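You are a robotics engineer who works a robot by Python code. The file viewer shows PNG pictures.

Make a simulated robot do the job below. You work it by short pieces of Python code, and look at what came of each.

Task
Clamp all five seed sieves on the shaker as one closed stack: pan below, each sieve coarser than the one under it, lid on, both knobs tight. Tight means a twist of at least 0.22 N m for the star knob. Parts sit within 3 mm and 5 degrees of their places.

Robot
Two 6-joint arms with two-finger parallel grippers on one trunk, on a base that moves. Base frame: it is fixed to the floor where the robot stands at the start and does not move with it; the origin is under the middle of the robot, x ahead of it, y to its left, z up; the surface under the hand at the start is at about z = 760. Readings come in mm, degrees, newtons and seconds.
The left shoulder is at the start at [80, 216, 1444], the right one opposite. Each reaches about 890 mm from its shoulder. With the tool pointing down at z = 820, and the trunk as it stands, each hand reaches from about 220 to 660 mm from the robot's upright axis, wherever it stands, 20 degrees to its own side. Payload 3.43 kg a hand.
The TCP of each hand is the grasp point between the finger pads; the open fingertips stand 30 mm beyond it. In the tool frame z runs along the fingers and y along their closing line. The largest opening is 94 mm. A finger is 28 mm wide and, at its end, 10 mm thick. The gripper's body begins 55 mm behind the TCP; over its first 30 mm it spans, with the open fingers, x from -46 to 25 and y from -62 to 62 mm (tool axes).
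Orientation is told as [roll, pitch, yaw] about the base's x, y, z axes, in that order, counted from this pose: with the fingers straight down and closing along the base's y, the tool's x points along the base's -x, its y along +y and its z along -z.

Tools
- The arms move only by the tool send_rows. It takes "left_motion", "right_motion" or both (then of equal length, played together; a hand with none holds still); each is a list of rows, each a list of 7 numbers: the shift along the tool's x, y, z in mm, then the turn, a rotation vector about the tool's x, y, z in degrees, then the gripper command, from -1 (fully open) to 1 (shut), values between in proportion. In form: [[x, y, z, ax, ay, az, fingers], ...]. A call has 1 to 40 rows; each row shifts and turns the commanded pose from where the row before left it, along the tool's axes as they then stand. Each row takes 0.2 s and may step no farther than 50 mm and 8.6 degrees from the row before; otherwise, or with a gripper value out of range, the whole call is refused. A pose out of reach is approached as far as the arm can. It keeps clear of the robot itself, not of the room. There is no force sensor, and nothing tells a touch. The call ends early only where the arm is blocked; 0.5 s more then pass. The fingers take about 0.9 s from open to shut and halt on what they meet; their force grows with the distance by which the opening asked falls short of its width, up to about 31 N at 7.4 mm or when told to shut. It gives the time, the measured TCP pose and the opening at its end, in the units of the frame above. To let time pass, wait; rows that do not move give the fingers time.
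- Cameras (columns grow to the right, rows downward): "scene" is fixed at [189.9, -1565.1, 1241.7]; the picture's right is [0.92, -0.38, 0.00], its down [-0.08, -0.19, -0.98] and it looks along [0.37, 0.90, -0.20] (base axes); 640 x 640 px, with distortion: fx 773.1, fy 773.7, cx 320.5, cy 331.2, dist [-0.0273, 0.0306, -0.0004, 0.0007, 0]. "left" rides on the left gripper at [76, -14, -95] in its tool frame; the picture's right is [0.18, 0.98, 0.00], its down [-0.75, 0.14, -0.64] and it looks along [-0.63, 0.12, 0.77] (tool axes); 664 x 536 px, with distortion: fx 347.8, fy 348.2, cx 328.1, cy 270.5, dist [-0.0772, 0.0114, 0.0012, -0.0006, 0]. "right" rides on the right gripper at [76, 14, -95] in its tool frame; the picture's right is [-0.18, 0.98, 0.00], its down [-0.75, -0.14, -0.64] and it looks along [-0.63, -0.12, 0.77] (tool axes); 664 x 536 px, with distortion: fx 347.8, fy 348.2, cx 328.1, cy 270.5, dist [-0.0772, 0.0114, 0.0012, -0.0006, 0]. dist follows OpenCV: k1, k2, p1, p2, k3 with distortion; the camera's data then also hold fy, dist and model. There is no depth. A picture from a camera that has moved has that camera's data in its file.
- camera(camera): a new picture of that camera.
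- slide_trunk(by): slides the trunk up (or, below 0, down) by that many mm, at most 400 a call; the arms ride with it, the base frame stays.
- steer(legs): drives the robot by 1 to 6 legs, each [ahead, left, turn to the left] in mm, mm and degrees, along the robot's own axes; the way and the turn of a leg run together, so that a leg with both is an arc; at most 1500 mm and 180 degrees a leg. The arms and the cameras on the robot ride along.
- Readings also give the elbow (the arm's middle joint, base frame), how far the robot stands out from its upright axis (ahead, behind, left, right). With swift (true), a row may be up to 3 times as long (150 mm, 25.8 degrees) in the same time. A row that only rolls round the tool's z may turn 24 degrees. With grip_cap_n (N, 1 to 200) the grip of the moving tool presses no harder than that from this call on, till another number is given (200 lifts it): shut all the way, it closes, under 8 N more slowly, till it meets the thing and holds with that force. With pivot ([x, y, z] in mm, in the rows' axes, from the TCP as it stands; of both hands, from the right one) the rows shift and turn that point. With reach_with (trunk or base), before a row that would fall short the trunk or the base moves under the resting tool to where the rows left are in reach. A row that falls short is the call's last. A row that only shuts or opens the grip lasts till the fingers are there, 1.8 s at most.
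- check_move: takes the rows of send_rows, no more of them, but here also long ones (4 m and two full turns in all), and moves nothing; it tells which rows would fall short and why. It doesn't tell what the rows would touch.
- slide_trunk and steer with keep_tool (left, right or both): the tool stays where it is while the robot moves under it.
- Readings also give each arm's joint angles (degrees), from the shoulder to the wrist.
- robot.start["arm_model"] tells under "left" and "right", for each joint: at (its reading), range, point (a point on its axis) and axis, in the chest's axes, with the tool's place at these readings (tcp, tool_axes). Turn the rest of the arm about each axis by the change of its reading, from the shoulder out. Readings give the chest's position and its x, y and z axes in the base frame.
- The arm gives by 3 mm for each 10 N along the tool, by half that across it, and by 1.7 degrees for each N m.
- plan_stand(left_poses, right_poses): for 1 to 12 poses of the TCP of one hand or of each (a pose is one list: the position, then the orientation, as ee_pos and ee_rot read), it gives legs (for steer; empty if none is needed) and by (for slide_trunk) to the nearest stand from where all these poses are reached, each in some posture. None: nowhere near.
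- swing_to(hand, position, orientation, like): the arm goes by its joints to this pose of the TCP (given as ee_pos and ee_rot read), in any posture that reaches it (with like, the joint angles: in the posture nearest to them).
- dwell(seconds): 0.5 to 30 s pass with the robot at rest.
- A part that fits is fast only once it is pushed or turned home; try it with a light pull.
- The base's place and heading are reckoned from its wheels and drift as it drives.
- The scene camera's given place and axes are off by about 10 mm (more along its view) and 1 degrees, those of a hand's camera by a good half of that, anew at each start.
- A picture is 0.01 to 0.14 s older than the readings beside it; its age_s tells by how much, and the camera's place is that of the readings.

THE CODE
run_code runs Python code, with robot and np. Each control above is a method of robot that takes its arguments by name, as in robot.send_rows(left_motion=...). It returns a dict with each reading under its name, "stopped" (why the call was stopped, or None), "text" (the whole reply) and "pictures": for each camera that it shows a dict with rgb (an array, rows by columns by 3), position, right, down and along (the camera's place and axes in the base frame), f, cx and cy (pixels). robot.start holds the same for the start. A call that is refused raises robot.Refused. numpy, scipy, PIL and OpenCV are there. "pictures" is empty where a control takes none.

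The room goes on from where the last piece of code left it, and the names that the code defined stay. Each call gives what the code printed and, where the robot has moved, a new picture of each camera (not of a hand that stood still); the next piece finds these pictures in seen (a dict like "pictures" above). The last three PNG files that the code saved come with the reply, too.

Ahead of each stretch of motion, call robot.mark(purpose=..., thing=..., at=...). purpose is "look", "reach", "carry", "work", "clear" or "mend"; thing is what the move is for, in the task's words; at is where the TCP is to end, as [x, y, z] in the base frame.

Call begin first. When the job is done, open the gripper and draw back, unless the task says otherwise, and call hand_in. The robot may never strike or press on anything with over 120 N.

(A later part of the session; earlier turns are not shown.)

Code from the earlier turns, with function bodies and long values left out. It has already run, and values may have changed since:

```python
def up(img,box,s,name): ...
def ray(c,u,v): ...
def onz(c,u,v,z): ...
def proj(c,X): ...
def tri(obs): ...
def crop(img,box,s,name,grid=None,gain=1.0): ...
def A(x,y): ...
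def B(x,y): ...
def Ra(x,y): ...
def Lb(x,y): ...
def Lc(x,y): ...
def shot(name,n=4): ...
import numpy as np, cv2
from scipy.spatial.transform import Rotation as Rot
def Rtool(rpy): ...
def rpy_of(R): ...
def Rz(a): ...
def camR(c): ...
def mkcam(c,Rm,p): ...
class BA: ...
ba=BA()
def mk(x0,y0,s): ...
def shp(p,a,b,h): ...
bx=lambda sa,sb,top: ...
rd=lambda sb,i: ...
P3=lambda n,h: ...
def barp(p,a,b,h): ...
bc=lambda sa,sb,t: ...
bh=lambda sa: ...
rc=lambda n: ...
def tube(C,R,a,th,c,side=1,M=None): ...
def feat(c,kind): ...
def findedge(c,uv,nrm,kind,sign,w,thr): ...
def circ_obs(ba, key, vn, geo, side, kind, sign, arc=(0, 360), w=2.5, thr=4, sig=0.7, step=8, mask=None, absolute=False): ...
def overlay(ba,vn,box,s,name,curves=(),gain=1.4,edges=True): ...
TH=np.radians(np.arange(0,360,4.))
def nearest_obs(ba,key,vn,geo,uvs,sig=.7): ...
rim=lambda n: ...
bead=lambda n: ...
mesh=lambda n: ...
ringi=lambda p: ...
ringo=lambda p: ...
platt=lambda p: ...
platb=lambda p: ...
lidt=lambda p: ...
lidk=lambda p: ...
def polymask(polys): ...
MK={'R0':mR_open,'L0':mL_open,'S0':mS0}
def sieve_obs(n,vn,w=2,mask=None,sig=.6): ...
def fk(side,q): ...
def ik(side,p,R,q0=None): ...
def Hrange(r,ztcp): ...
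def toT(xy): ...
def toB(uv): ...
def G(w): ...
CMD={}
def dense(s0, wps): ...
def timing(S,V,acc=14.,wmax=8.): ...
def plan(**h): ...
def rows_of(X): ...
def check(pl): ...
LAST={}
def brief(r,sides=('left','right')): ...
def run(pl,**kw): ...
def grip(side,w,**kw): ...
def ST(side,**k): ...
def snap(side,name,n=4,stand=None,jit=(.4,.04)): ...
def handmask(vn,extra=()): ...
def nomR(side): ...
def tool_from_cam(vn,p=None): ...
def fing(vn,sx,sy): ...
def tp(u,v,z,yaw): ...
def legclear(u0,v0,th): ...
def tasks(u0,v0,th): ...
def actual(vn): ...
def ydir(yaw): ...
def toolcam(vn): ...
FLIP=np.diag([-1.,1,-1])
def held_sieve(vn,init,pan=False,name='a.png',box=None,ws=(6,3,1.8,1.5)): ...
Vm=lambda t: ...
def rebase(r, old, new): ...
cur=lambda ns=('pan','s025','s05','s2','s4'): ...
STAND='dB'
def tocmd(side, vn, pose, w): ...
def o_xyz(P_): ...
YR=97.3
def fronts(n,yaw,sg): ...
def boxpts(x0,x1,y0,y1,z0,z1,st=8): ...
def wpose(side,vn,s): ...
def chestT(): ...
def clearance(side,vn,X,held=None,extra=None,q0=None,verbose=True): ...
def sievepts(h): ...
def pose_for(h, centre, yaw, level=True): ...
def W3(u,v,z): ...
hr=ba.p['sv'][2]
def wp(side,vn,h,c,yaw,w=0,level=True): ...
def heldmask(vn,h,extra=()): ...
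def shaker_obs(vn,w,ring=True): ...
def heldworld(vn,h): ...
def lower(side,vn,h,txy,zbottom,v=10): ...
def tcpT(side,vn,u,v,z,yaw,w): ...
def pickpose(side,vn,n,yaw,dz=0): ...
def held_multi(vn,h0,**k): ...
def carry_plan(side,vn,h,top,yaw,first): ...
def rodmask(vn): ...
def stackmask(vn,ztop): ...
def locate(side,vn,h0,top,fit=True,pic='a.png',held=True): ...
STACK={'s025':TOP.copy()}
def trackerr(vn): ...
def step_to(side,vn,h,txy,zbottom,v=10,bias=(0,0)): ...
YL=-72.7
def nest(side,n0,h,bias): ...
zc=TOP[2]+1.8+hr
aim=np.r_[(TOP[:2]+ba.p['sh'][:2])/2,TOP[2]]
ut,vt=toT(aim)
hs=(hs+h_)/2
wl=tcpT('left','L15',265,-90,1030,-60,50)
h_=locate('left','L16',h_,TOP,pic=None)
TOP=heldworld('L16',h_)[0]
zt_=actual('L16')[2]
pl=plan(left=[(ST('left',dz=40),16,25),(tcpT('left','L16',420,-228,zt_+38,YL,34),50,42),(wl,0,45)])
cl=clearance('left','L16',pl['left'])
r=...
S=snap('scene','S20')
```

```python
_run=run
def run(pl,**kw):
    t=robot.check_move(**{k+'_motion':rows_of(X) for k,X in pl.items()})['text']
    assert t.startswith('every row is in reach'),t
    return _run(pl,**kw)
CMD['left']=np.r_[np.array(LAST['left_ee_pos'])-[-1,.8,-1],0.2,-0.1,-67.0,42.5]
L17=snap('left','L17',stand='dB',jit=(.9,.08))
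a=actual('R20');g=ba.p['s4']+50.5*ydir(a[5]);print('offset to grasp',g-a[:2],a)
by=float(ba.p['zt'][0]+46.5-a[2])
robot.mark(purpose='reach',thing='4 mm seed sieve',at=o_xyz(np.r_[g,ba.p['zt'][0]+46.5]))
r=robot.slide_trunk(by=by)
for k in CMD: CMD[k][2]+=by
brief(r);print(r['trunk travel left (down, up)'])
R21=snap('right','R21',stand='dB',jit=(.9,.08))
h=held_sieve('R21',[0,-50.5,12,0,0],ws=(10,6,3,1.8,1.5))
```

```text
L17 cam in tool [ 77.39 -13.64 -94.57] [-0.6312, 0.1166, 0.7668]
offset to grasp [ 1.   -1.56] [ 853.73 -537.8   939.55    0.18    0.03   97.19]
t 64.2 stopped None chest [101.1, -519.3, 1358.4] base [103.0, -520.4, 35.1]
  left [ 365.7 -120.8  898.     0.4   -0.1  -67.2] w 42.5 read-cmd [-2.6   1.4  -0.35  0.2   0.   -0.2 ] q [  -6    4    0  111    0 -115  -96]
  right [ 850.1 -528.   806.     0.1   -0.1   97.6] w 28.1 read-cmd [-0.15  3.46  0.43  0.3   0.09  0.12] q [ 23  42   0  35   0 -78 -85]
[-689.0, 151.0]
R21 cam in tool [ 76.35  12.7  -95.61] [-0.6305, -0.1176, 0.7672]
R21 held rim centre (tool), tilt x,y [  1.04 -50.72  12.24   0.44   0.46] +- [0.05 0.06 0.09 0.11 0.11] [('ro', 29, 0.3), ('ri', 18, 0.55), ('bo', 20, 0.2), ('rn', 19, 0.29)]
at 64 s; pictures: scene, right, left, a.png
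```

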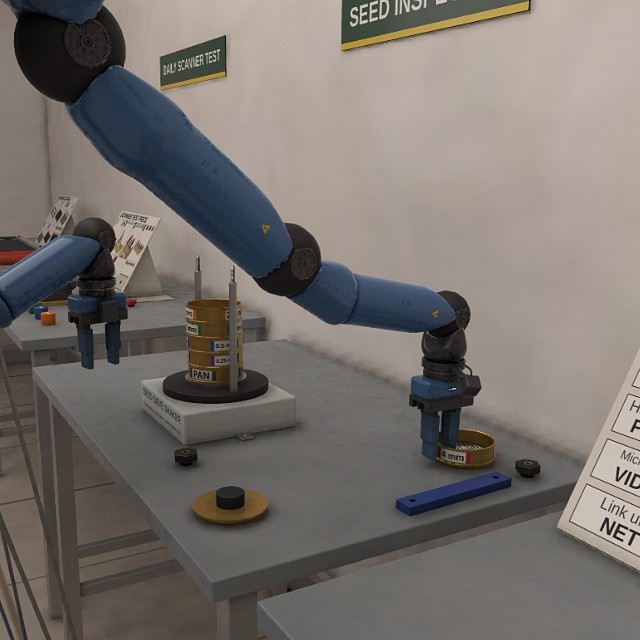

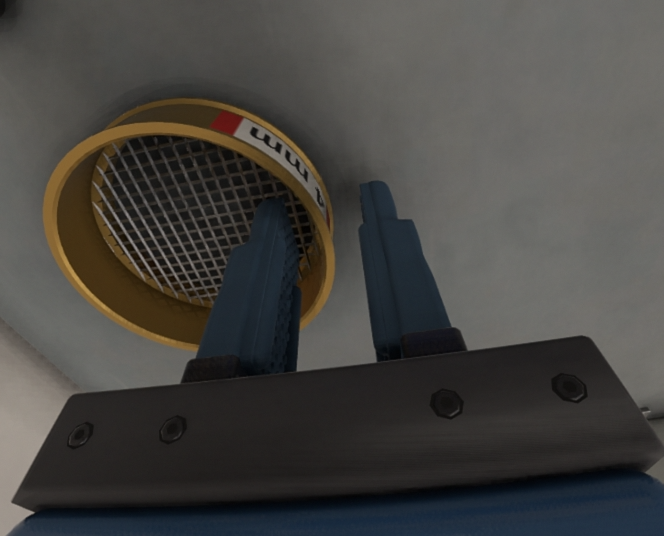

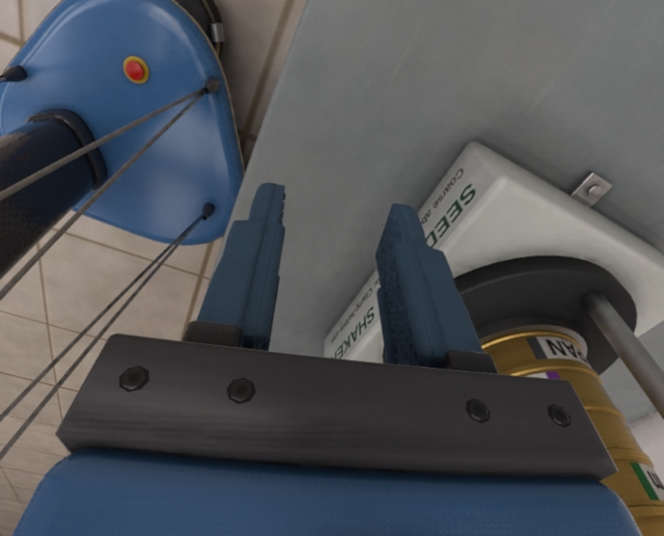

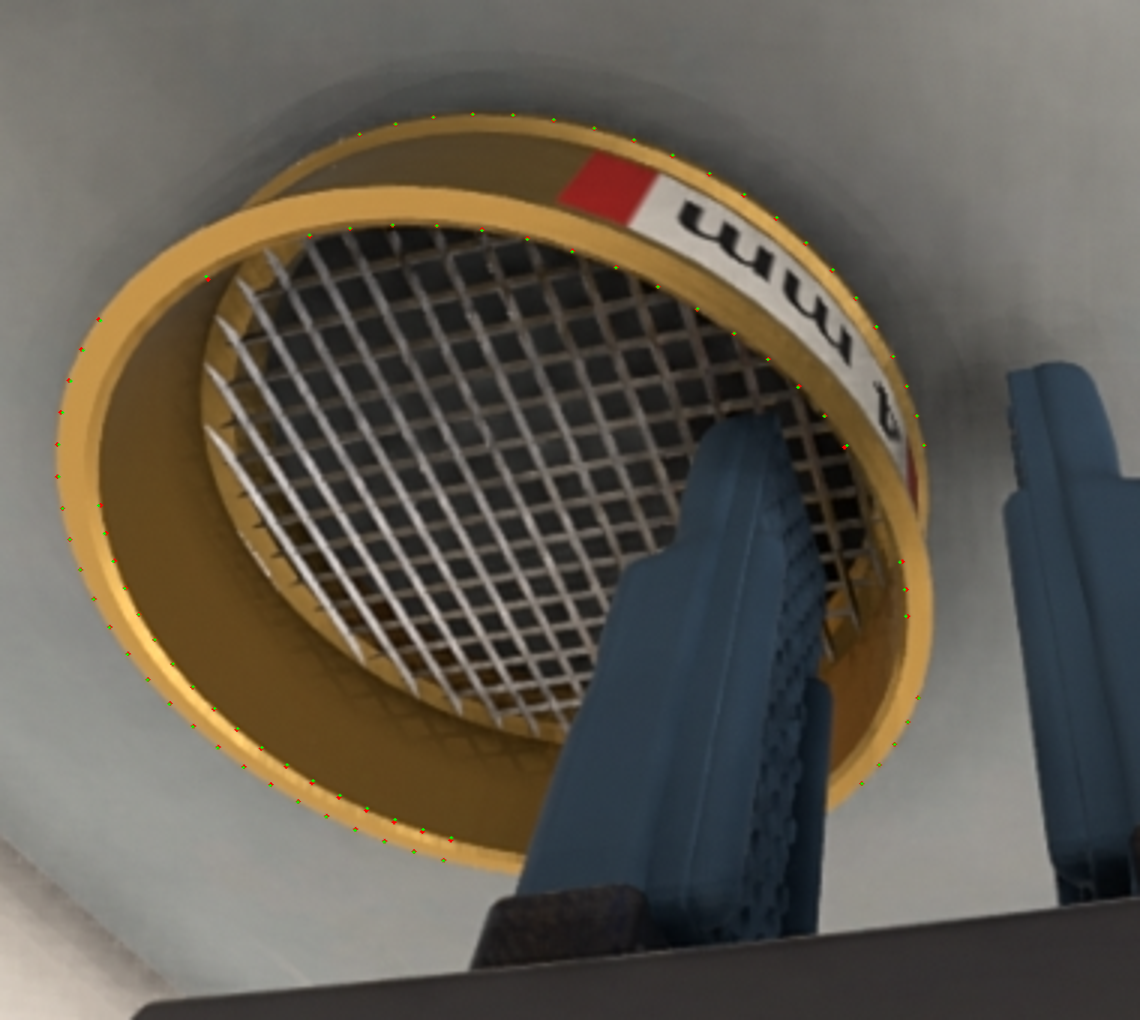

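```python
r=grip('right',0)
assert 4.3<r['right_width']<5.8
zc=TOP[2]+1.8+hr;aim=np.r_[(TOP[:2]+ba.p['sh'][:2])/2,TOP[2]];ut,vt=toT(aim)
robot.mark(purpose='carry',thing='4 mm seed sieve',at=o_xyz(np.r_[aim[:2]+50.4*ydir(YR),TOP[2]+28+12]))
by=149.
r=robot.slide_trunk(by=by)
for k in CMD: CMD[k][2]+=by
brief(r);print(r['trunk travel left (down, up)'])
R22=snap('right','R22',stand='dB',jit=(.9,.08));L18=snap('left','L18',stand='dB',jit=(.9,.08))
hs=held_multi('R22',h)
print(trackerr('R22'),trackerr('L18'))
wl=tcpT('left','L18',300,-55,1020,-60,50)
pl=plan(right=[(wp('right','R17',hs,W3(690,-400,zc+20),YR),60,45),(wp('right','R17',hs,W3(670,vt-3,zc+18),YR),55,35),(wp('right','R17',hs,np.r_[aim[:2],zc+12],YR),0,25)],
        left=[(ST('left',dx=-15,dy=25,dz=-22),15,25),(wl,0,30)])
check(pl);cl=clearance('right','R17',pl['right'],sievepts(hs));print(pl['right'].round(0)[:,:3].tolist())
print([int(np.linalg.norm(a[:2]-b[:2])) for a,b in zip(pl['left'],pl['right'])])
```

```text
t 64.9 stopped None chest [101.2, -519.3, 1358.3] base [103.0, -520.4, 35.1]
  right [ 849.9 -528.2  806.1    0.1   -0.1   97.6] w 5.1 read-cmd [-0.35  3.26  0.53  0.3   0.09  0.12] q [ 23  42   0  36   0 -78 -85]
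t 67.3 stopped None chest [100.5, -519.2, 1506.0] base [102.9, -520.4, 35.1]
  left [ 366.  -120.4 1046.3    0.4   -0.1  -67.2] w 42.5 read-cmd [-2.3   1.8  -1.05  0.2   0.   -0.2 ] q [  -6    5    0  111    0 -115  -96]
  right [ 849.5 -526.5  954.4    0.2   -0.1   97.6] w 4.8 read-cmd [-0.75  4.96 -0.17  0.4   0.09  0.12] q [ 23  42   0  36   0 -78 -85]
[-838.0, 2.0]
R22 cam in tool [ 77.35  13.7  -94.09] [-0.6314, -0.1175, 0.7665]
L18 cam in tool [ 75.93 -13.14 -93.23] [-0.6308, 0.1164, 0.7672]
R22 held rim centre (tool), tilt x,y [ -0.65 -50.32  12.79   0.12   0.21] +- [0.05 0.11 0.15 0.14 0.1 ] [('ro', 28, 0.3), ('ri', 22, 0.7), ('bo', 17, 0.1), ('rn', 13, 0.21)]
[-0.16  3.77 -0.72  0.44  0.03  0.12] [-1.47  2.05 -2.54  0.09 -0.01 -0.22]
rows {'right': 18, 'left': 18} every row is in reach
rod clearance {'body': 38, 'cam': 58, 'held': 22, 'fing': 50, 'fore': 130} q min [ -29.   27.    0.   36.    0. -104.  -86.    0.] max [ 23.  42.   0.  77.   0. -78. -34.   0.]
[[850.0, -531.0, 955.0], [846.0, -527.0, 957.0], [835.0, -512.0, 963.0], [817.0, -488.0, 973.0], [792.0, -456.0, 987.0], [767.0, -424.0, 1000.0], [742.0, -391.0, 1014.0], [717.0, -359.0, 1028.0], [694.0, -326.0, 1040.0], [676.0, -292.0, 1046.0], [664.0, -259.0, 1048.0], [655.0, -226.0, 1048.0], [642.0, -197.0, 1047.0], [619.0, -179.0, 1046.0], [593.0, -175.0, 1045.0], [569.0, -177.0, 1044.0], [545.0, -180.0, 1043.0], [526.0, -182.0, 1042.0], [520.0, -183.0, 1041.0]]
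[632, 626, 611, 585, 551, 518, 486, 456, 429, 406, 388, 374, 359, 340, 322, 309, 294, 283, 279]
at 67 s; pictures: scene, right, left
```

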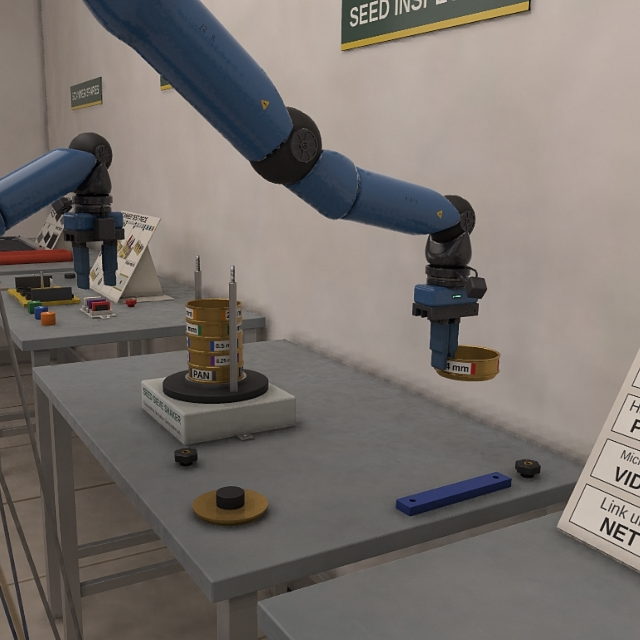

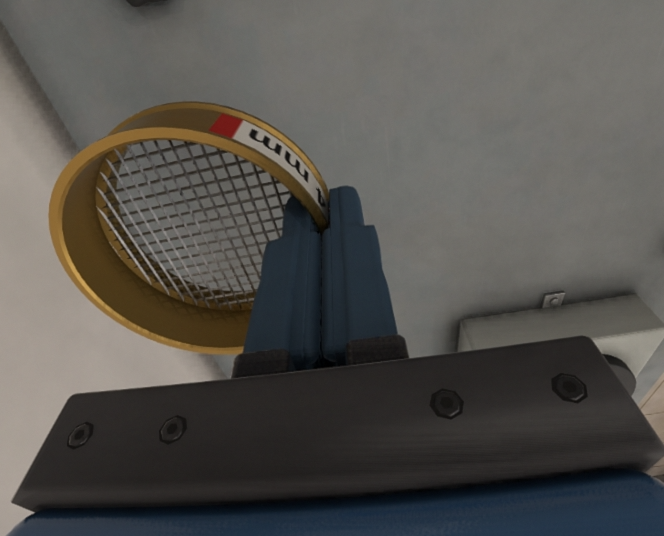

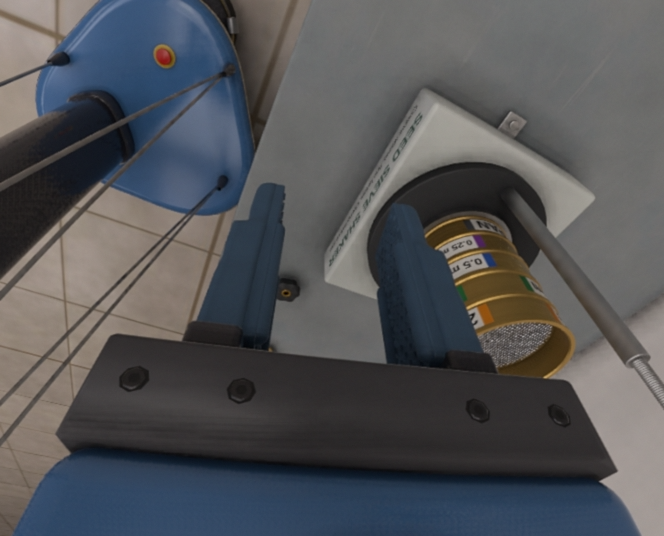

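```python
r=run(pl)
h_=locate('right','R23',hs,TOP);print(trackerr('R23'))
```

```text
t 71.9 stopped None chest [101.8, -519.9, 1505.2] base [103.0, -520.4, 35.1]
  right [ 518.9 -179.8 1043.    -0.2   -0.3   98.1] w 4.8 read-cmd [-1.05  3.    1.76 -0.04  0.01  0.12] q [ -29   29    0   76    0 -104  -34]
  left [ 296.3   -9.8 1021.8    0.2    0.2  -59.2] w 50.3 read-cmd [-2.14  2.51 -0.48  0.29  0.19  0.12] q [  13    6    0  105    0 -111 -108]
R23 cam in tool [ 74.02  12.7  -93.23] [-0.6308, -0.1177, 0.767]
R23 held rim centre (tool), tilt x,y [ -0.53 -50.33  12.73  -0.1    0.13] +- [0.06 0.13 0.17 0.14 0.11] [('ro', 28, 0.2), ('ri', 22, 0.55), ('bo', 13, 0.19), ('rn', 12, 0.15)]
ringoR23 n=30 mean -0.04 med|.| 0.12
plattR23 n=19 mean 0.09 med|.| 0.09
rim [ 576.44 -179.62 1029.34] tilt [-0.02 -0.15] bottom [ 576.46 -179.53  994.65] top [ 577.64 -181.02  981.32] jit [ 0.29 -1.22  0.18 -0.04 -0.   -0.01] sd [0.38 0.38 0.37 0.07 0.07 0.08]
[0.43 3.9  0.45 0.02 0.03 0.07]
at 72 s; pictures: scene, right, left, a.png
```

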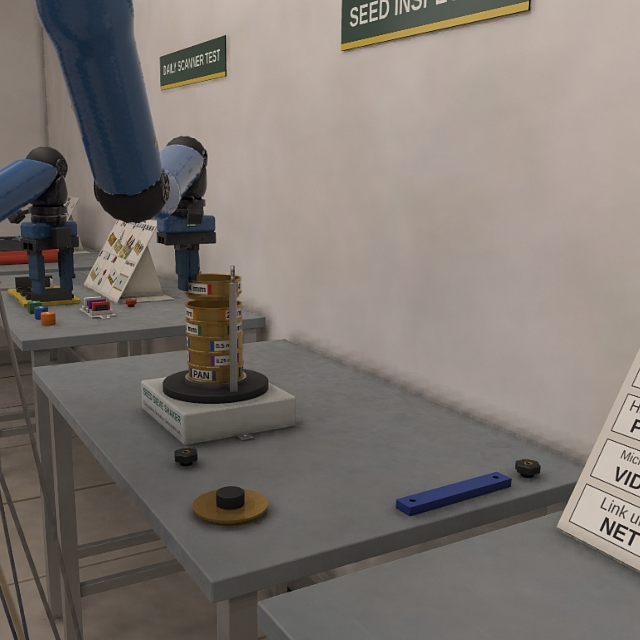

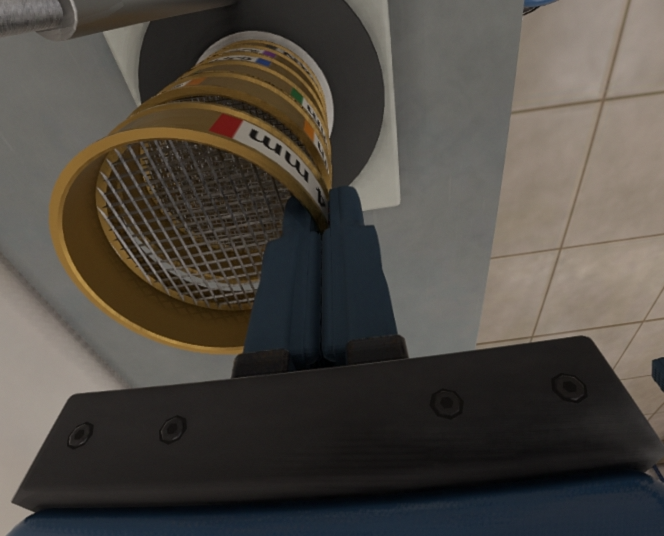

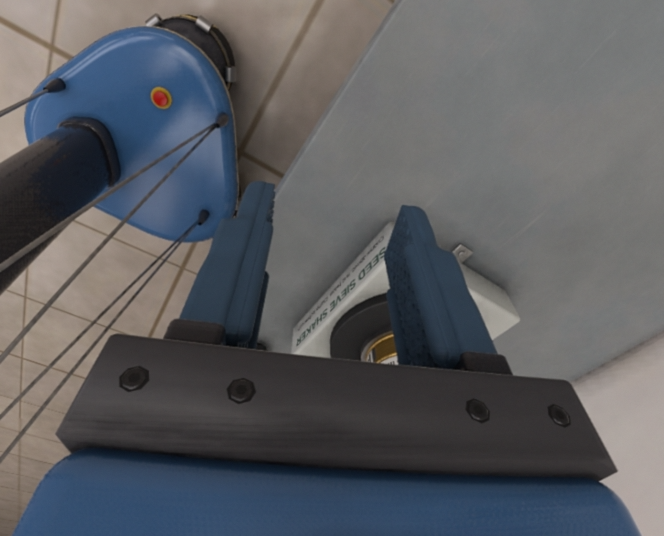

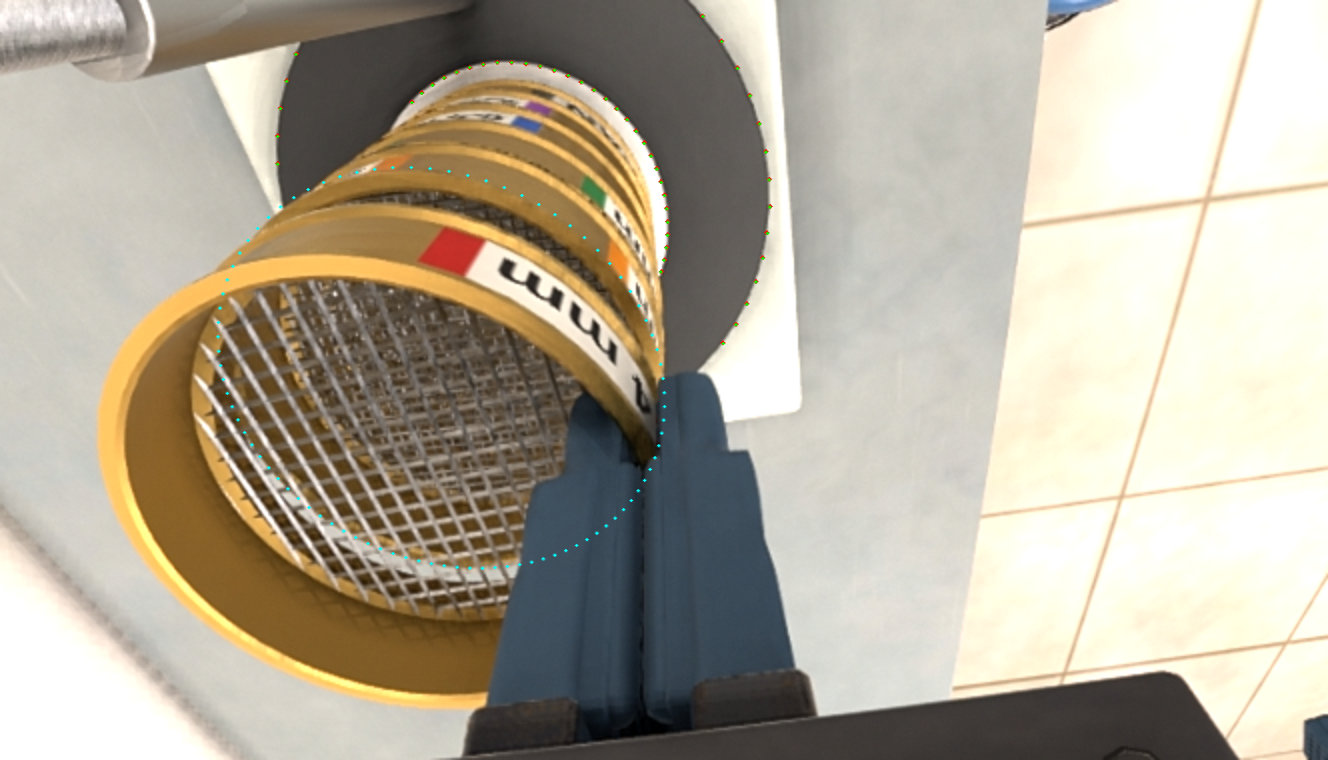

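```python
def check_top(vn,h,top,pic='b.png'):
    ba.add('tmp',top,[3,3,.4],force=True);geo=lambda p:(p['tmp'],p['sv'][0],p['sv'][1])
    m=heldmask(vn,h,rodmask(vn)) if h is not None else handmask(vn,rodmask(vn))
    for w in(3,2):
        circ_obs(ba,'tmp_rn',vn,geo,-1,'G',1,(110,250),w,10,.6,4,mask=m)
        circ_obs(ba,'tmp_r1',vn,geo,1,'G',-1,(85,130),w,12,.6,3,mask=m)
        circ_obs(ba,'tmp_r2',vn,geo,1,'G',-1,(230,275),w,12,.6,3,mask=m)
        ba.solve(free=['tmp'])
    print('top by this view',ba.p['tmp'],ba.sd['tmp']);ba.report([k for k in ba.obs if k.startswith('tmp')])
    if pic: overlay(ba,vn,(80,40,380,220) if vn[0]=='R' else (290,40,590,220),4,pic,gain=1.8)
    out=ba.p['tmp'].copy()
    for k in [k for k in ba.obs if k.startswith('tmp')]: del ba.obs[k]
    return out
t_=check_top('R23',hs,TOP)
```

```text
top by this view [ 577.49 -180.38  981.34] [0.18 0.09 0.39]
tmp_rn n=13 mean 0.06 med|.| 0.18
tmp_r2 n=6 mean -0.15 med|.| 0.06
at 72 s; pictures: b.png
```

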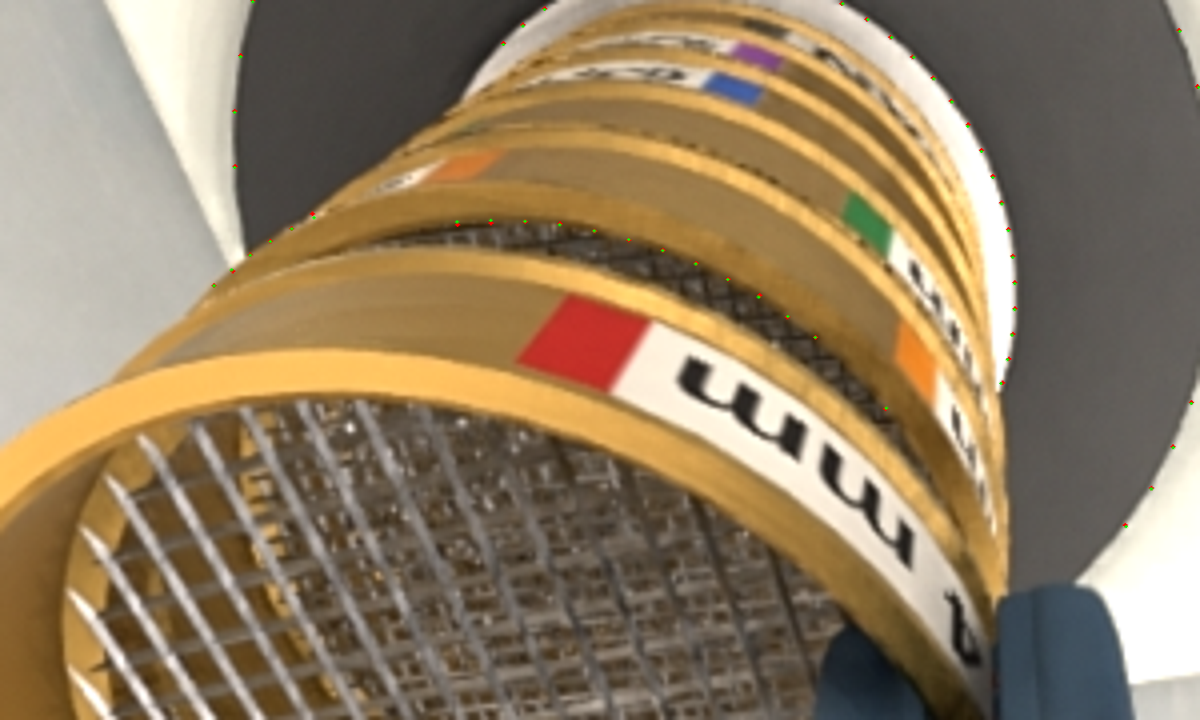

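```python
aim=np.array([578.25,-181.3,TOP[2]]);TOP[:2]=[577.55,-180.6]
hs=(hs+h_)/2
h_=nest('right',23,hs,(0.3,0.0))
```

```text
delta [ 1.45 -1.81 -9.5 ]
t 72.8 stopped None chest [102.1, -519.9, 1505.2] base [103.0, -520.4, 35.1]
  right [ 521.1 -180.7 1032.1   -0.1   -0.3   98.1] w 4.8 read-cmd [-0.3   3.91  0.36  0.06  0.01  0.12] q [ -29   28    0   74    0 -102  -34]
R24 cam in tool [ 75.58  13.19 -95.12] [-0.6319, -0.1179, 0.766]
R24 held rim centre (tool), tilt x,y [ -0.61 -50.63  13.06  -0.01  -0.03] +- [0.06 0.13 0.16 0.15 0.11] [('ro', 28, 0.2), ('ri', 22, 0.55), ('bo', 13, 0.09), ('rn', 11, 0.19)]
ringoR24 n=31 mean -0.06 med|.| 0.11
plattR24 n=20 mean 0.05 med|.| 0.06
rim [ 578.84 -182.08 1019.31] tilt [ 0.04 -0.38] bottom [ 578.82 -181.85  984.62] top [ 577.55 -180.6   981.32] jit [ 0.49 -1.35 -0.49 -0.05 -0.01 -0.02] sd [0.37 0.36 0.35 0.07 0.07 0.08]
[ 1.13  3.18  0.35  0.14 -0.05  0.02]
off [ 0.3  -0.73] off from top [ 1.   -1.43]
delta [ -0.18   0.44 -10.48]
t 73.7 stopped None chest [101.8, -519.9, 1505.2] base [103.0, -520.4, 35.1]
  right [ 522.7 -181.8 1021.4   -0.2   -0.3   98.1] w 4.8 read-cmd [ 1.49  2.37  0.14 -0.04  0.01  0.12] q [ -29   28    0   73    0 -101  -34]
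R25 cam in tool [ 74.51  14.18 -95.34] [-0.6315, -0.1171, 0.7665]
R25 held rim centre (tool), tilt x,y [ -0.65 -50.65  13.11   0.1   -0.  ] +- [0.06 0.13 0.16 0.15 0.11] [('ro', 28, 0.27), ('ri', 22, 0.52), ('bo', 12, 0.3), ('rn', 11, 0.11)]
ringoR25 n=30 mean -0.03 med|.| 0.09
plattR25 n=20 mean 0.04 med|.| 0.09
rim [ 579.12 -181.97 1009.11] tilt [-0.11 -0.36] bottom [ 579.19 -181.75  974.42] top [ 577.55 -180.6   981.32] jit [ 0.38 -1.07 -0.16 -0.03 -0.01 -0.01] sd [0.36 0.35 0.33 0.07 0.07 0.08]
[ 1.57  2.8   0.64  0.1  -0.03  0.02]
at 74 s; pictures: scene, right, a.png
```

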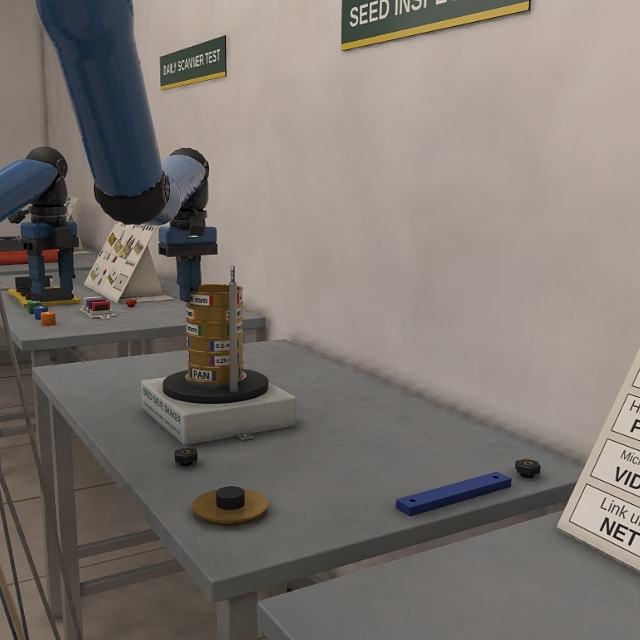

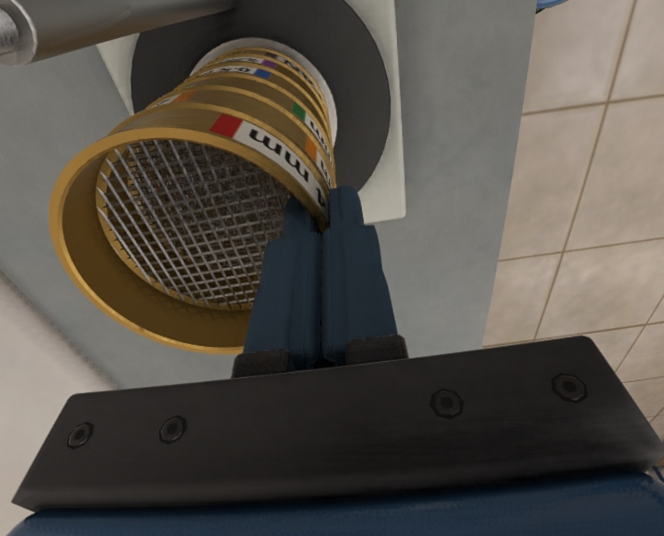

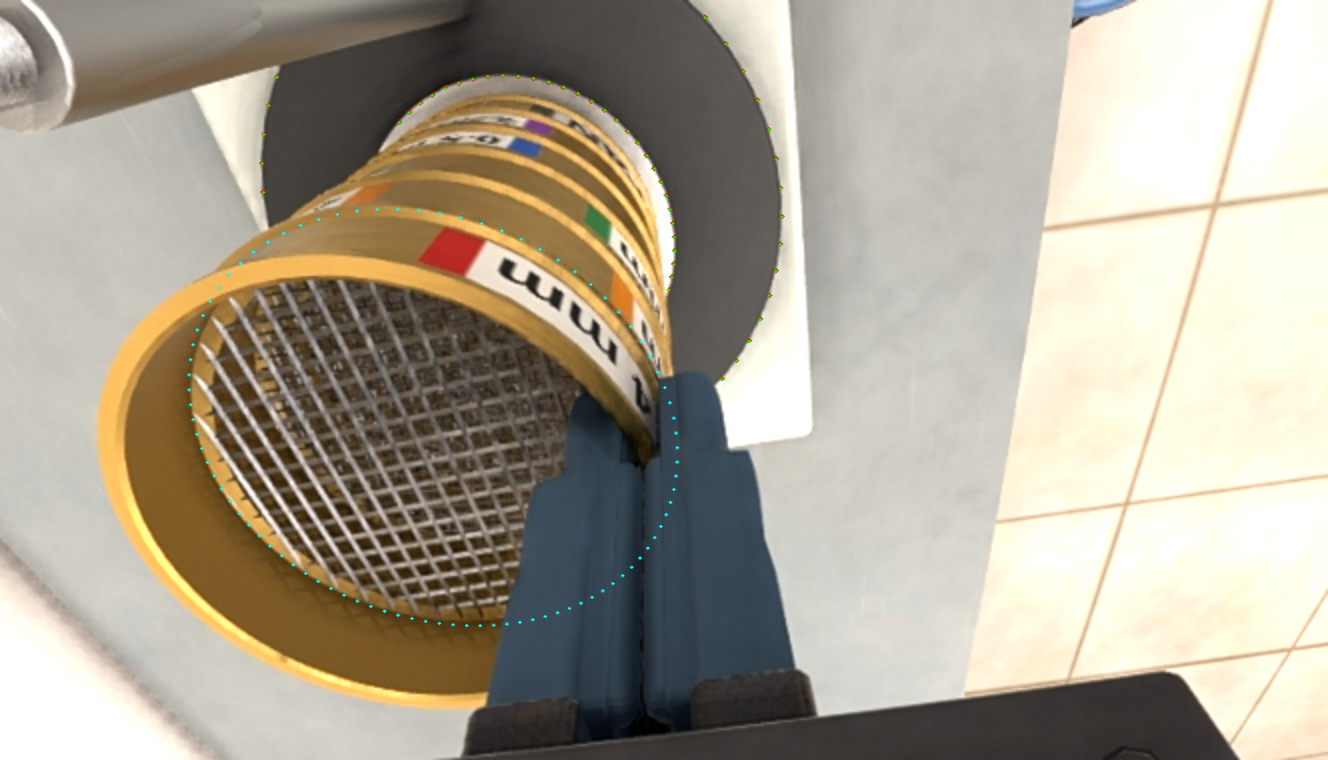

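```python
robot.mark(purpose='clear',thing='4 mm seed sieve',at=[float(x) for x in ST('right',dz=40)[:3]])
r=grip('right',28)
h_=locate('right','R26',h_,TOP,pic=None)
TOP=heldworld('R26',h_)[0];STACK['s4']=TOP.copy();zt_=actual('R26')[2];zt=ba.p['zt'][0]
def lidpose(dz,w): return tocmd('right','R26',np.r_[ba.p['lid'],zt+44+dz,0,0,YR],w)
tg=lidpose(0,60)
pl=plan(right=[(ST('right',dz=38),15,25),(tcpT('right','R26',445,-272,zt_+36,YR,30),40,42),(tcpT('right','R26',420,-450,975,YR,55),60,48),(lidpose(75,60),45,45),(tg,0,18)])
check(pl);cl=clearance('right','R26',pl['right']);print(pl['right'].round(0)[:,[0,1,2,6]].tolist())
```

```text
t 74.7 stopped None chest [101.9, -520.1, 1505.2] base [103.0, -520.4, 35.1]
  right [ 523.  -181.9 1021.1    0.1   -0.3   98.1] w 28.0 read-cmd [ 1.79  2.27 -0.16  0.26  0.01  0.12] q [ -28   28    0   73    0 -101  -34]
R26 cam in tool [ 73.58  14.75 -96.56] [-0.6318, -0.1179, 0.7661]
R26 held rim centre (tool), tilt x,y [ -0.65 -49.71  12.14   0.41   0.53] +- [0.06 0.06 0.1  0.12 0.11] [('ro', 29, 0.32), ('ri', 17, 0.46), ('bo', 13, 0.96), ('rn', 17, 0.3)]
ringoR26 n=30 mean -0.04 med|.| 0.08
plattR26 n=20 mean -0.02 med|.| 0.08
rim [ 578.33 -182.2  1009.61] tilt [-0.3   0.18] bottom [ 578.51 -182.31  974.92] top [ 577.55 -180.6   981.32] jit [ 0.83 -1.92 -1.38 -0.08 -0.02 -0.02] sd [0.36 0.35 0.33 0.07 0.07 0.08]
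rows {'right': 17} every row is in reach
rod clearance {'body': 34, 'cam': 53, 'fing': 63, 'fore': 125} q min [ -32.  -22.    0.   74.   -0. -111.  -77.    0.] max [ 14.  28.   0. 111.   0. -70. -31.   0.]
[[521.0, -184.0, 1021.0, 28.0], [521.0, -184.0, 1028.0, 28.0], [521.0, -184.0, 1047.0, 28.0], [498.0, -195.0, 1058.0, 29.0], [471.0, -226.0, 1049.0, 32.0], [468.0, -267.0, 1030.0, 38.0], [468.0, -310.0, 1011.0, 44.0], [468.0, -352.0, 991.0, 50.0], [469.0, -392.0, 972.0, 54.0], [471.0, -432.0, 952.0, 56.0], [474.0, -471.0, 932.0, 57.0], [477.0, -509.0, 913.0, 58.0], [480.0, -547.0, 892.0, 59.0], [482.0, -570.0, 867.0, 60.0], [482.0, -577.0, 844.0, 60.0], [482.0, -578.0, 826.0, 60.0], [482.0, -578.0, 809.0, 60.0], [482.0, -578.0, 803.0, 60.0]]
at 75 s; pictures: scene, right
```

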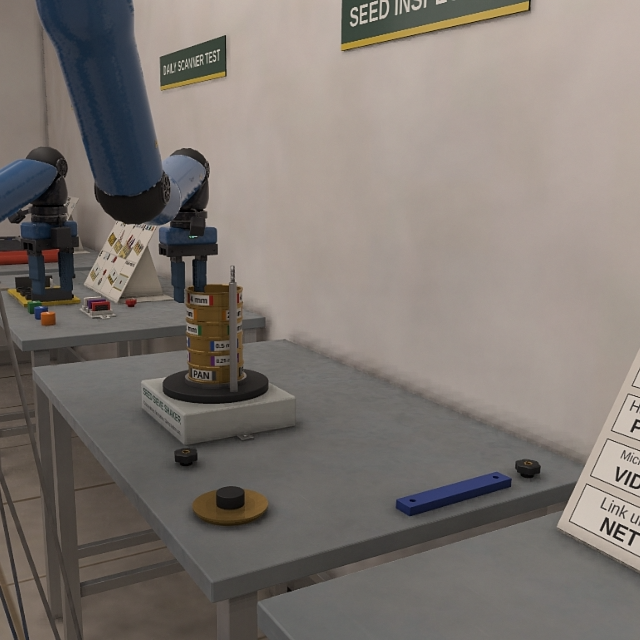

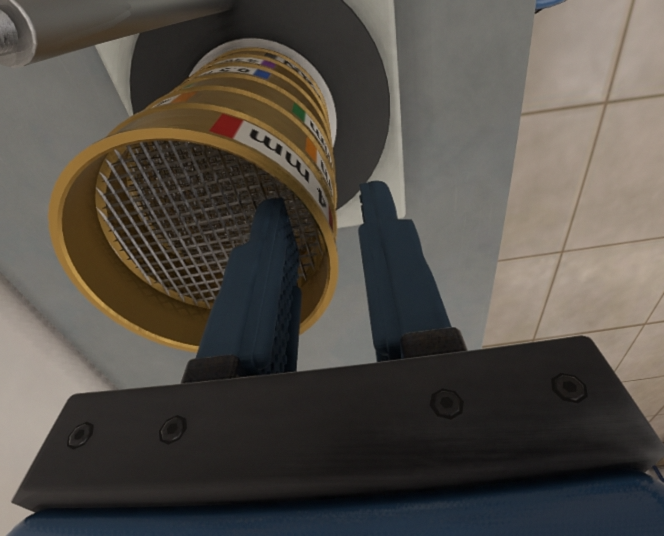

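```python
tg=lidpose(1,60)
pl=plan(right=[(ST('right',dz=40),15,25),(tcpT('right','R26',445,-272,zt_+37,YR,30),40,42),(tcpT('right','R26',420,-450,975,YR,58),60,48),(lidpose(75,60),45,45),(tg,0,18)])
robot.mark(purpose='reach',thing='lid',at=[float(x) for x in tg[:3]])
r=run(pl)
R27=snap('right','R27',stand='dB',jit=(.9,.08))
def held_lid(vn,init,name='a.png',ws=(8,4,2,1.5)):
    b=BA();b.add('camX',np.zeros(6));c=toolcam(vn);b.view(vn,c,'X');b.add('h',init,[50,50,50,.6,.6])
    ld=ba.p['lidd'];dh=ba.p['lidh'][0]-ld[1]
    def M(p): return Rot.from_rotvec(np.radians([p['h'][3],p['h'][4],0])).as_matrix()@FLIP
    disc=lambda p:(p['h'][:3],ld[0],0,M(p));kt=lambda p:(p['h'][:3]+M(p)@[0,0,dh],ld[2],0,M(p));kb=lambda p:(p['h'][:3],ld[2],0,M(p))
    m=handmask(vn)
    for w in ws:
        circ_obs(b,'disc',vn,disc,1,'G',-1,(0,360),w,10,.5,4,mask=m)
        circ_obs(b,'kt',vn,kt,1,'G',1,(-70,70),w,10,.5,6,mask=m)
        circ_obs(b,'kb',vn,kb,1,'G',1,(110,250),w,10,.7,6,mask=m)
        b.solve(free=['h'])
    print(vn,'lid disc centre (tool), tilt',b.p['h'],'+-',b.sd['h'],[(k,len(o[3][0]),round(float(np.median(abs(b.res1(o,b.p,{})*o[4]))),2)) for k,o in b.obs.items()])
    if name: overlay(b,vn,(140,40,520,400),3,name)
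    return b.p['h'].copy()
hlid=held_lid('R27',[0,0,34.5,0,0])
```

```text
t 78.6 stopped None chest [101.9, -520.1, 1505.2] base [103.0, -520.4, 35.1]
  right [ 480.4 -574.1  806.4   -0.2    0.1   97.7] w 59.6 read-cmd [-1.86  3.68  2.9   0.09  0.1   0.01] q [ 13 -19   0  90   0 -71 -76]
R27 cam in tool [ 75.37  12.16 -93.51] [-0.6302, -0.1175, 0.7675]
R27 lid disc centre (tool), tilt [ 1.02 -1.47 36.91 -0.1  -0.15] +- [0.03 0.03 0.07 0.15 0.1 ] [('disc', 65, 0.1), ('kt', 24, 0.1), ('kb', 19, 0.1)]
at 79 s; pictures: scene, right, a.png
```

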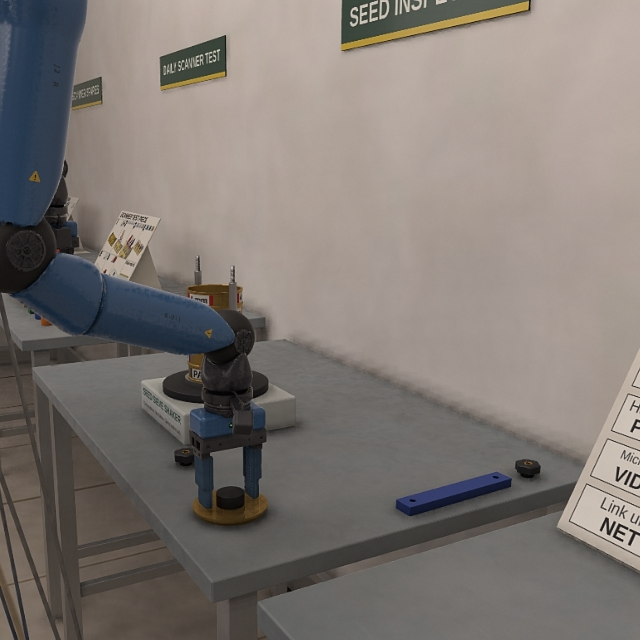

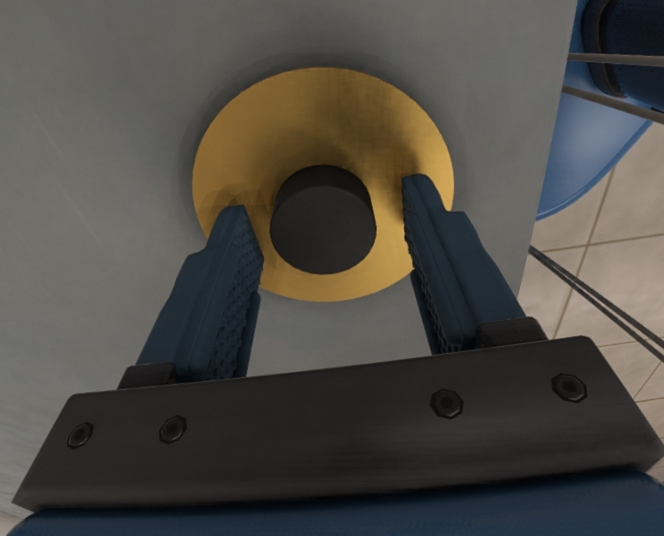

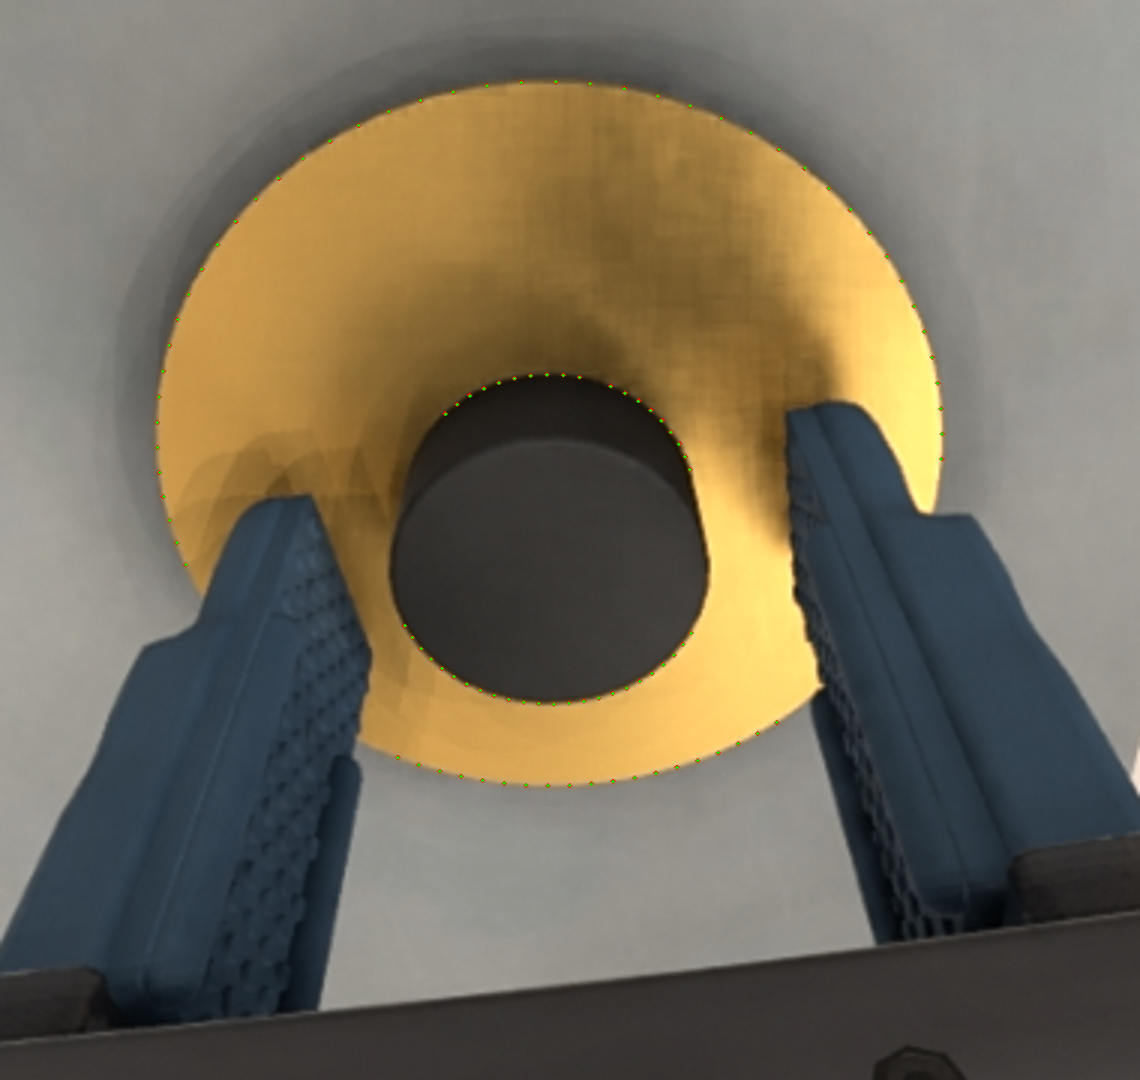

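```python
r=grip('right',0)
R28=snap('right','R28',stand='dB',jit=(.9,.08))
hlid=held_lid('R28',[1,0,36.9,0,0],name=None)
ld=ba.p['lidd'];zrim=TOP[2]+1.8;aim=np.r_[(TOP[:2]+ba.p['sh'][:2])/2,TOP[2]];ut,vt=toT(aim)
zd=zrim+ld[1]   # disc height with the skirt's bottom at the rim's top
lp=np.concatenate([np.c_[53*np.cos(TH),53*np.sin(TH),0*TH+hlid[2]+z] for z in(0,10)])
pl=plan(right=[(ST('right',dz=60),30,35),(wp('right','R25',hlid,W3(425,-420,965),YR),50,48),(wp('right','R25',hlid,W3(432,-300,zd+9),YR),35,38),(wp('right','R25',hlid,W3(470,vt-3,zd+14),YR),30,32),(wp('right','R25',hlid,np.r_[aim[:2],zd+11],YR),0,24)])
check(pl);cl=clearance('right','R25',pl['right'],lp)
for s in pl['right']:
    p,R_=wpose('right','R25',s);print(p.round(0),'lid bottom-rim',round(p[2]-hlid[2]-ld[1]-zrim),'gap to stack',round(np.linalg.norm(p[:2]-TOP[:2])-106),'to left',int(np.linalg.norm(s[:2]-CMD['left'][:2])))
```

```text
t 79.7 stopped None chest [101.9, -520.1, 1505.2] base [103.0, -520.4, 35.1]
  right [ 481.8 -574.7  805.6   -0.1    0.1   97.7] w 38.3 read-cmd [-0.46  3.08  2.1   0.19  0.1   0.01] q [ 13 -19   0  90   0 -71 -76]
R28 cam in tool [ 74.83  14.07 -94.09] [-0.6309, -0.1183, 0.7668]
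R28 lid disc centre (tool), tilt [ 1.09 -0.21 36.25 -0.03 -0.13] +- [0.03 0.04 0.07 0.18 0.11] [('disc', 61, 0.09), ('kt', 18, 0.1), ('kb', 9, 0.2)]
rows {'right': 18} every row is in reach
rod clearance {'body': 58, 'cam': 83, 'held': 22, 'fing': 61, 'fore': 149} q min [ -32.  -22.    0.   70.   -0. -114.  -77.    0.] max [ 14.  34.   0. 111.  -0. -70. -30.   0.]
[ 487. -583.  804.] lid bottom-rim -254 gap to stack 305 to left 594
[ 487. -583.  811.] lid bottom-rim -247 gap to stack 305 to left 594
[ 487. -583.  831.] lid bottom-rim -227 gap to stack 305 to left 594
[ 486. -575.  864.] lid bottom-rim -195 gap to stack 297 to left 586
[ 484. -539.  891.] lid bottom-rim -167 gap to stack 263 to left 552
[ 482. -499.  916.] lid bottom-rim -142 gap to stack 225 to left 514
[ 480. -459.  941.] lid bottom-rim -117 gap to stack 188 to left 475
[ 478. -419.  966.] lid bottom-rim -93 gap to stack 151 to left 437
[ 476. -380.  990.] lid bottom-rim -68 gap to stack 117 to left 400
[ 473. -343. 1011.] lid bottom-rim -47 gap to stack 86 to left 367
[ 471. -310. 1030.] lid bottom-rim -29 gap to stack 61 to left 336
[ 469. -277. 1048.] lid bottom-rim -11 gap to stack 39 to left 307
[ 470. -245. 1063.] lid bottom-rim 5 gap to stack 19 to left 281
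[ 484. -216. 1070.] lid bottom-rim 12 gap to stack -6 to left 266
[ 505. -197. 1071.] lid bottom-rim 13 gap to stack -31 to left 268
[ 529. -189. 1071.] lid bottom-rim 13 gap to stack -56 to left 281
[ 552. -185. 1070.] lid bottom-rim 12 gap to stack -80 to left 297
[ 572. -182. 1069.] lid bottom-rim 11 gap to stack -99 to left 312
[ 578. -181. 1069.] lid bottom-rim 11 gap to stack -105 to left 317
at 80 s; pictures: scene, right
```

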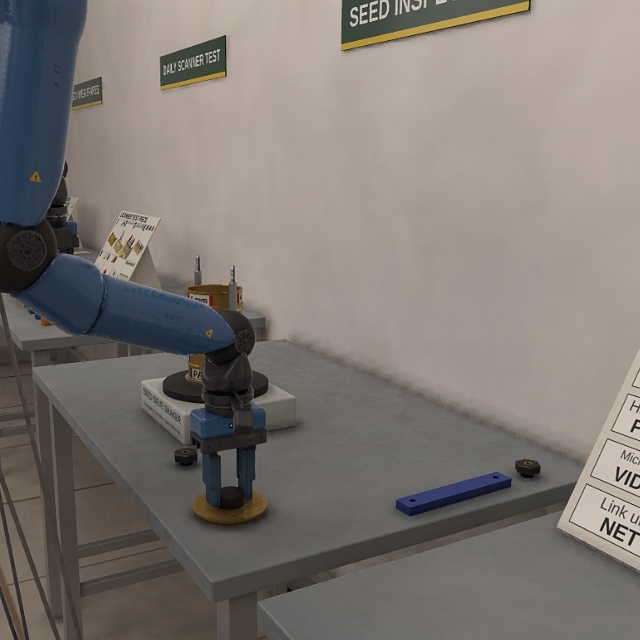

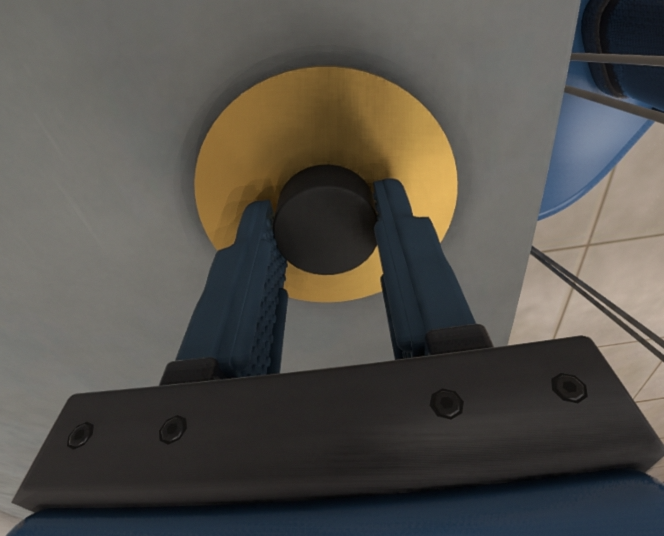

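```python
pl=plan(right=[(ST('right',dz=60),30,35),(wp('right','R25',hlid,W3(420,-420,965),YR),50,48),(wp('right','R25',hlid,W3(422,-275,zd+14),YR),35,36),(wp('right','R25',hlid,W3(480,vt,zd+15),YR),25,30),(wp('right','R25',hlid,np.r_[aim[:2],zd+11],YR),0,24)])
check(pl);cl=clearance('right','R25',pl['right'],lp)
print([(round(p[2]-hlid[2]-ld[1]-zrim),round(np.linalg.norm(p[:2]-TOP[:2])-106)) for p in [wpose('right','R25',s)[0] for s in pl['right'][9:]]])
robot.mark(purpose='carry',thing='lid',at=[float(x) for x in pl['right'][-1,:3]-[0,0,18]])
r=run(pl)
def locate_lid(vn,h0,pic='a.png'):
    snap('right',vn,stand=STAND,jit=(.9,.08))
    h=held_lid(vn,h0,name=None,ws=(3,2,1.5))
    MK[vn]=handmask(vn,[proj(toolcam(vn),np.c_[h[0]+53*np.cos(TH),h[1]+53*np.sin(TH),0*TH+h[2]])]+rodmask(vn)+stackmask(vn,TOP[2]))
    for w in(5,2.5,1.8):
        shaker_obs(vn,w);ba.obs.pop('ringi'+vn,None)
        if w>2: ba.obs.pop('ringo'+vn,None)
        ba.solve(free=['j_'+vn])
    ba.report([k for k in ba.obs if ba.obs[k][1]==vn])
    c,n,b=heldworld(vn,h);print('disc',c,'tilt',np.degrees(n[:2]),'top',TOP,'jit',ba.p['j_'+vn],'sd',ba.sd['j_'+vn])
    if pic: overlay(ba,vn,(100,0,560,340),2.8,pic,[lambda cc:tube(TOP,ba.p['sv'][0],ba.p['sv'][1],TH,cc,1),[rd(s_,i)(ba.p) for s_ in(-1,1) for i in(2,3)]],gain=1.8)
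    return h
h_=locate_lid('R29',hlid);print(trackerr('R29'))
```

```text
rows {'right': 19} every row is in reach
rod clearance {'body': 64, 'cam': 83, 'held': 22, 'fing': 61, 'fore': 149} q min [ -35.  -22.    0.   70.   -0. -114.  -77.    0.] max [ 14.  34.   0. 111.  -0. -70. -28.   0.]
[(-52, 95), (-35, 71), (-20, 51), (-4, 35), (9, 20), (14, -6), (15, -33), (14, -57), (12, -81), (11, -100), (11, -105)]
t 83.9 stopped None chest [102.1, -519.9, 1505.2] base [103.0, -520.4, 35.1]
  right [ 571.8 -171.  1068.4    0.1    0.2   97.7] w 38.3 read-cmd [ 1.24  4.48  0.19  0.23  0.04 -0.04] q [ -24   35    0   70    0 -105  -38]
R29 cam in tool [ 76.44  14.9  -94.91] [-0.6328, -0.1202, 0.7649]
R29 lid disc centre (tool), tilt [ 0.91 -0.22 36.34 -0.14 -0.02] +- [0.04 0.05 0.07 0.19 0.12] [('disc', 50, 0.11), ('kt', 18, 0.1)]
ringoR29 n=24 mean -0.03 med|.| 0.11
plattR29 n=17 mean 0.05 med|.| 0.13
disc [ 578.33 -181.45 1032.76] tilt [0.05 0.07] top [ 578.33 -182.2  1009.61] jit [ 0.25 -0.86  0.02 -0.04 -0.   -0.  ] sd [0.42 0.4  0.42 0.07 0.07 0.08]
[ 1.1   3.32  0.63  0.05 -0.08 -0.02]
at 84 s; pictures: scene, right, a.png
```

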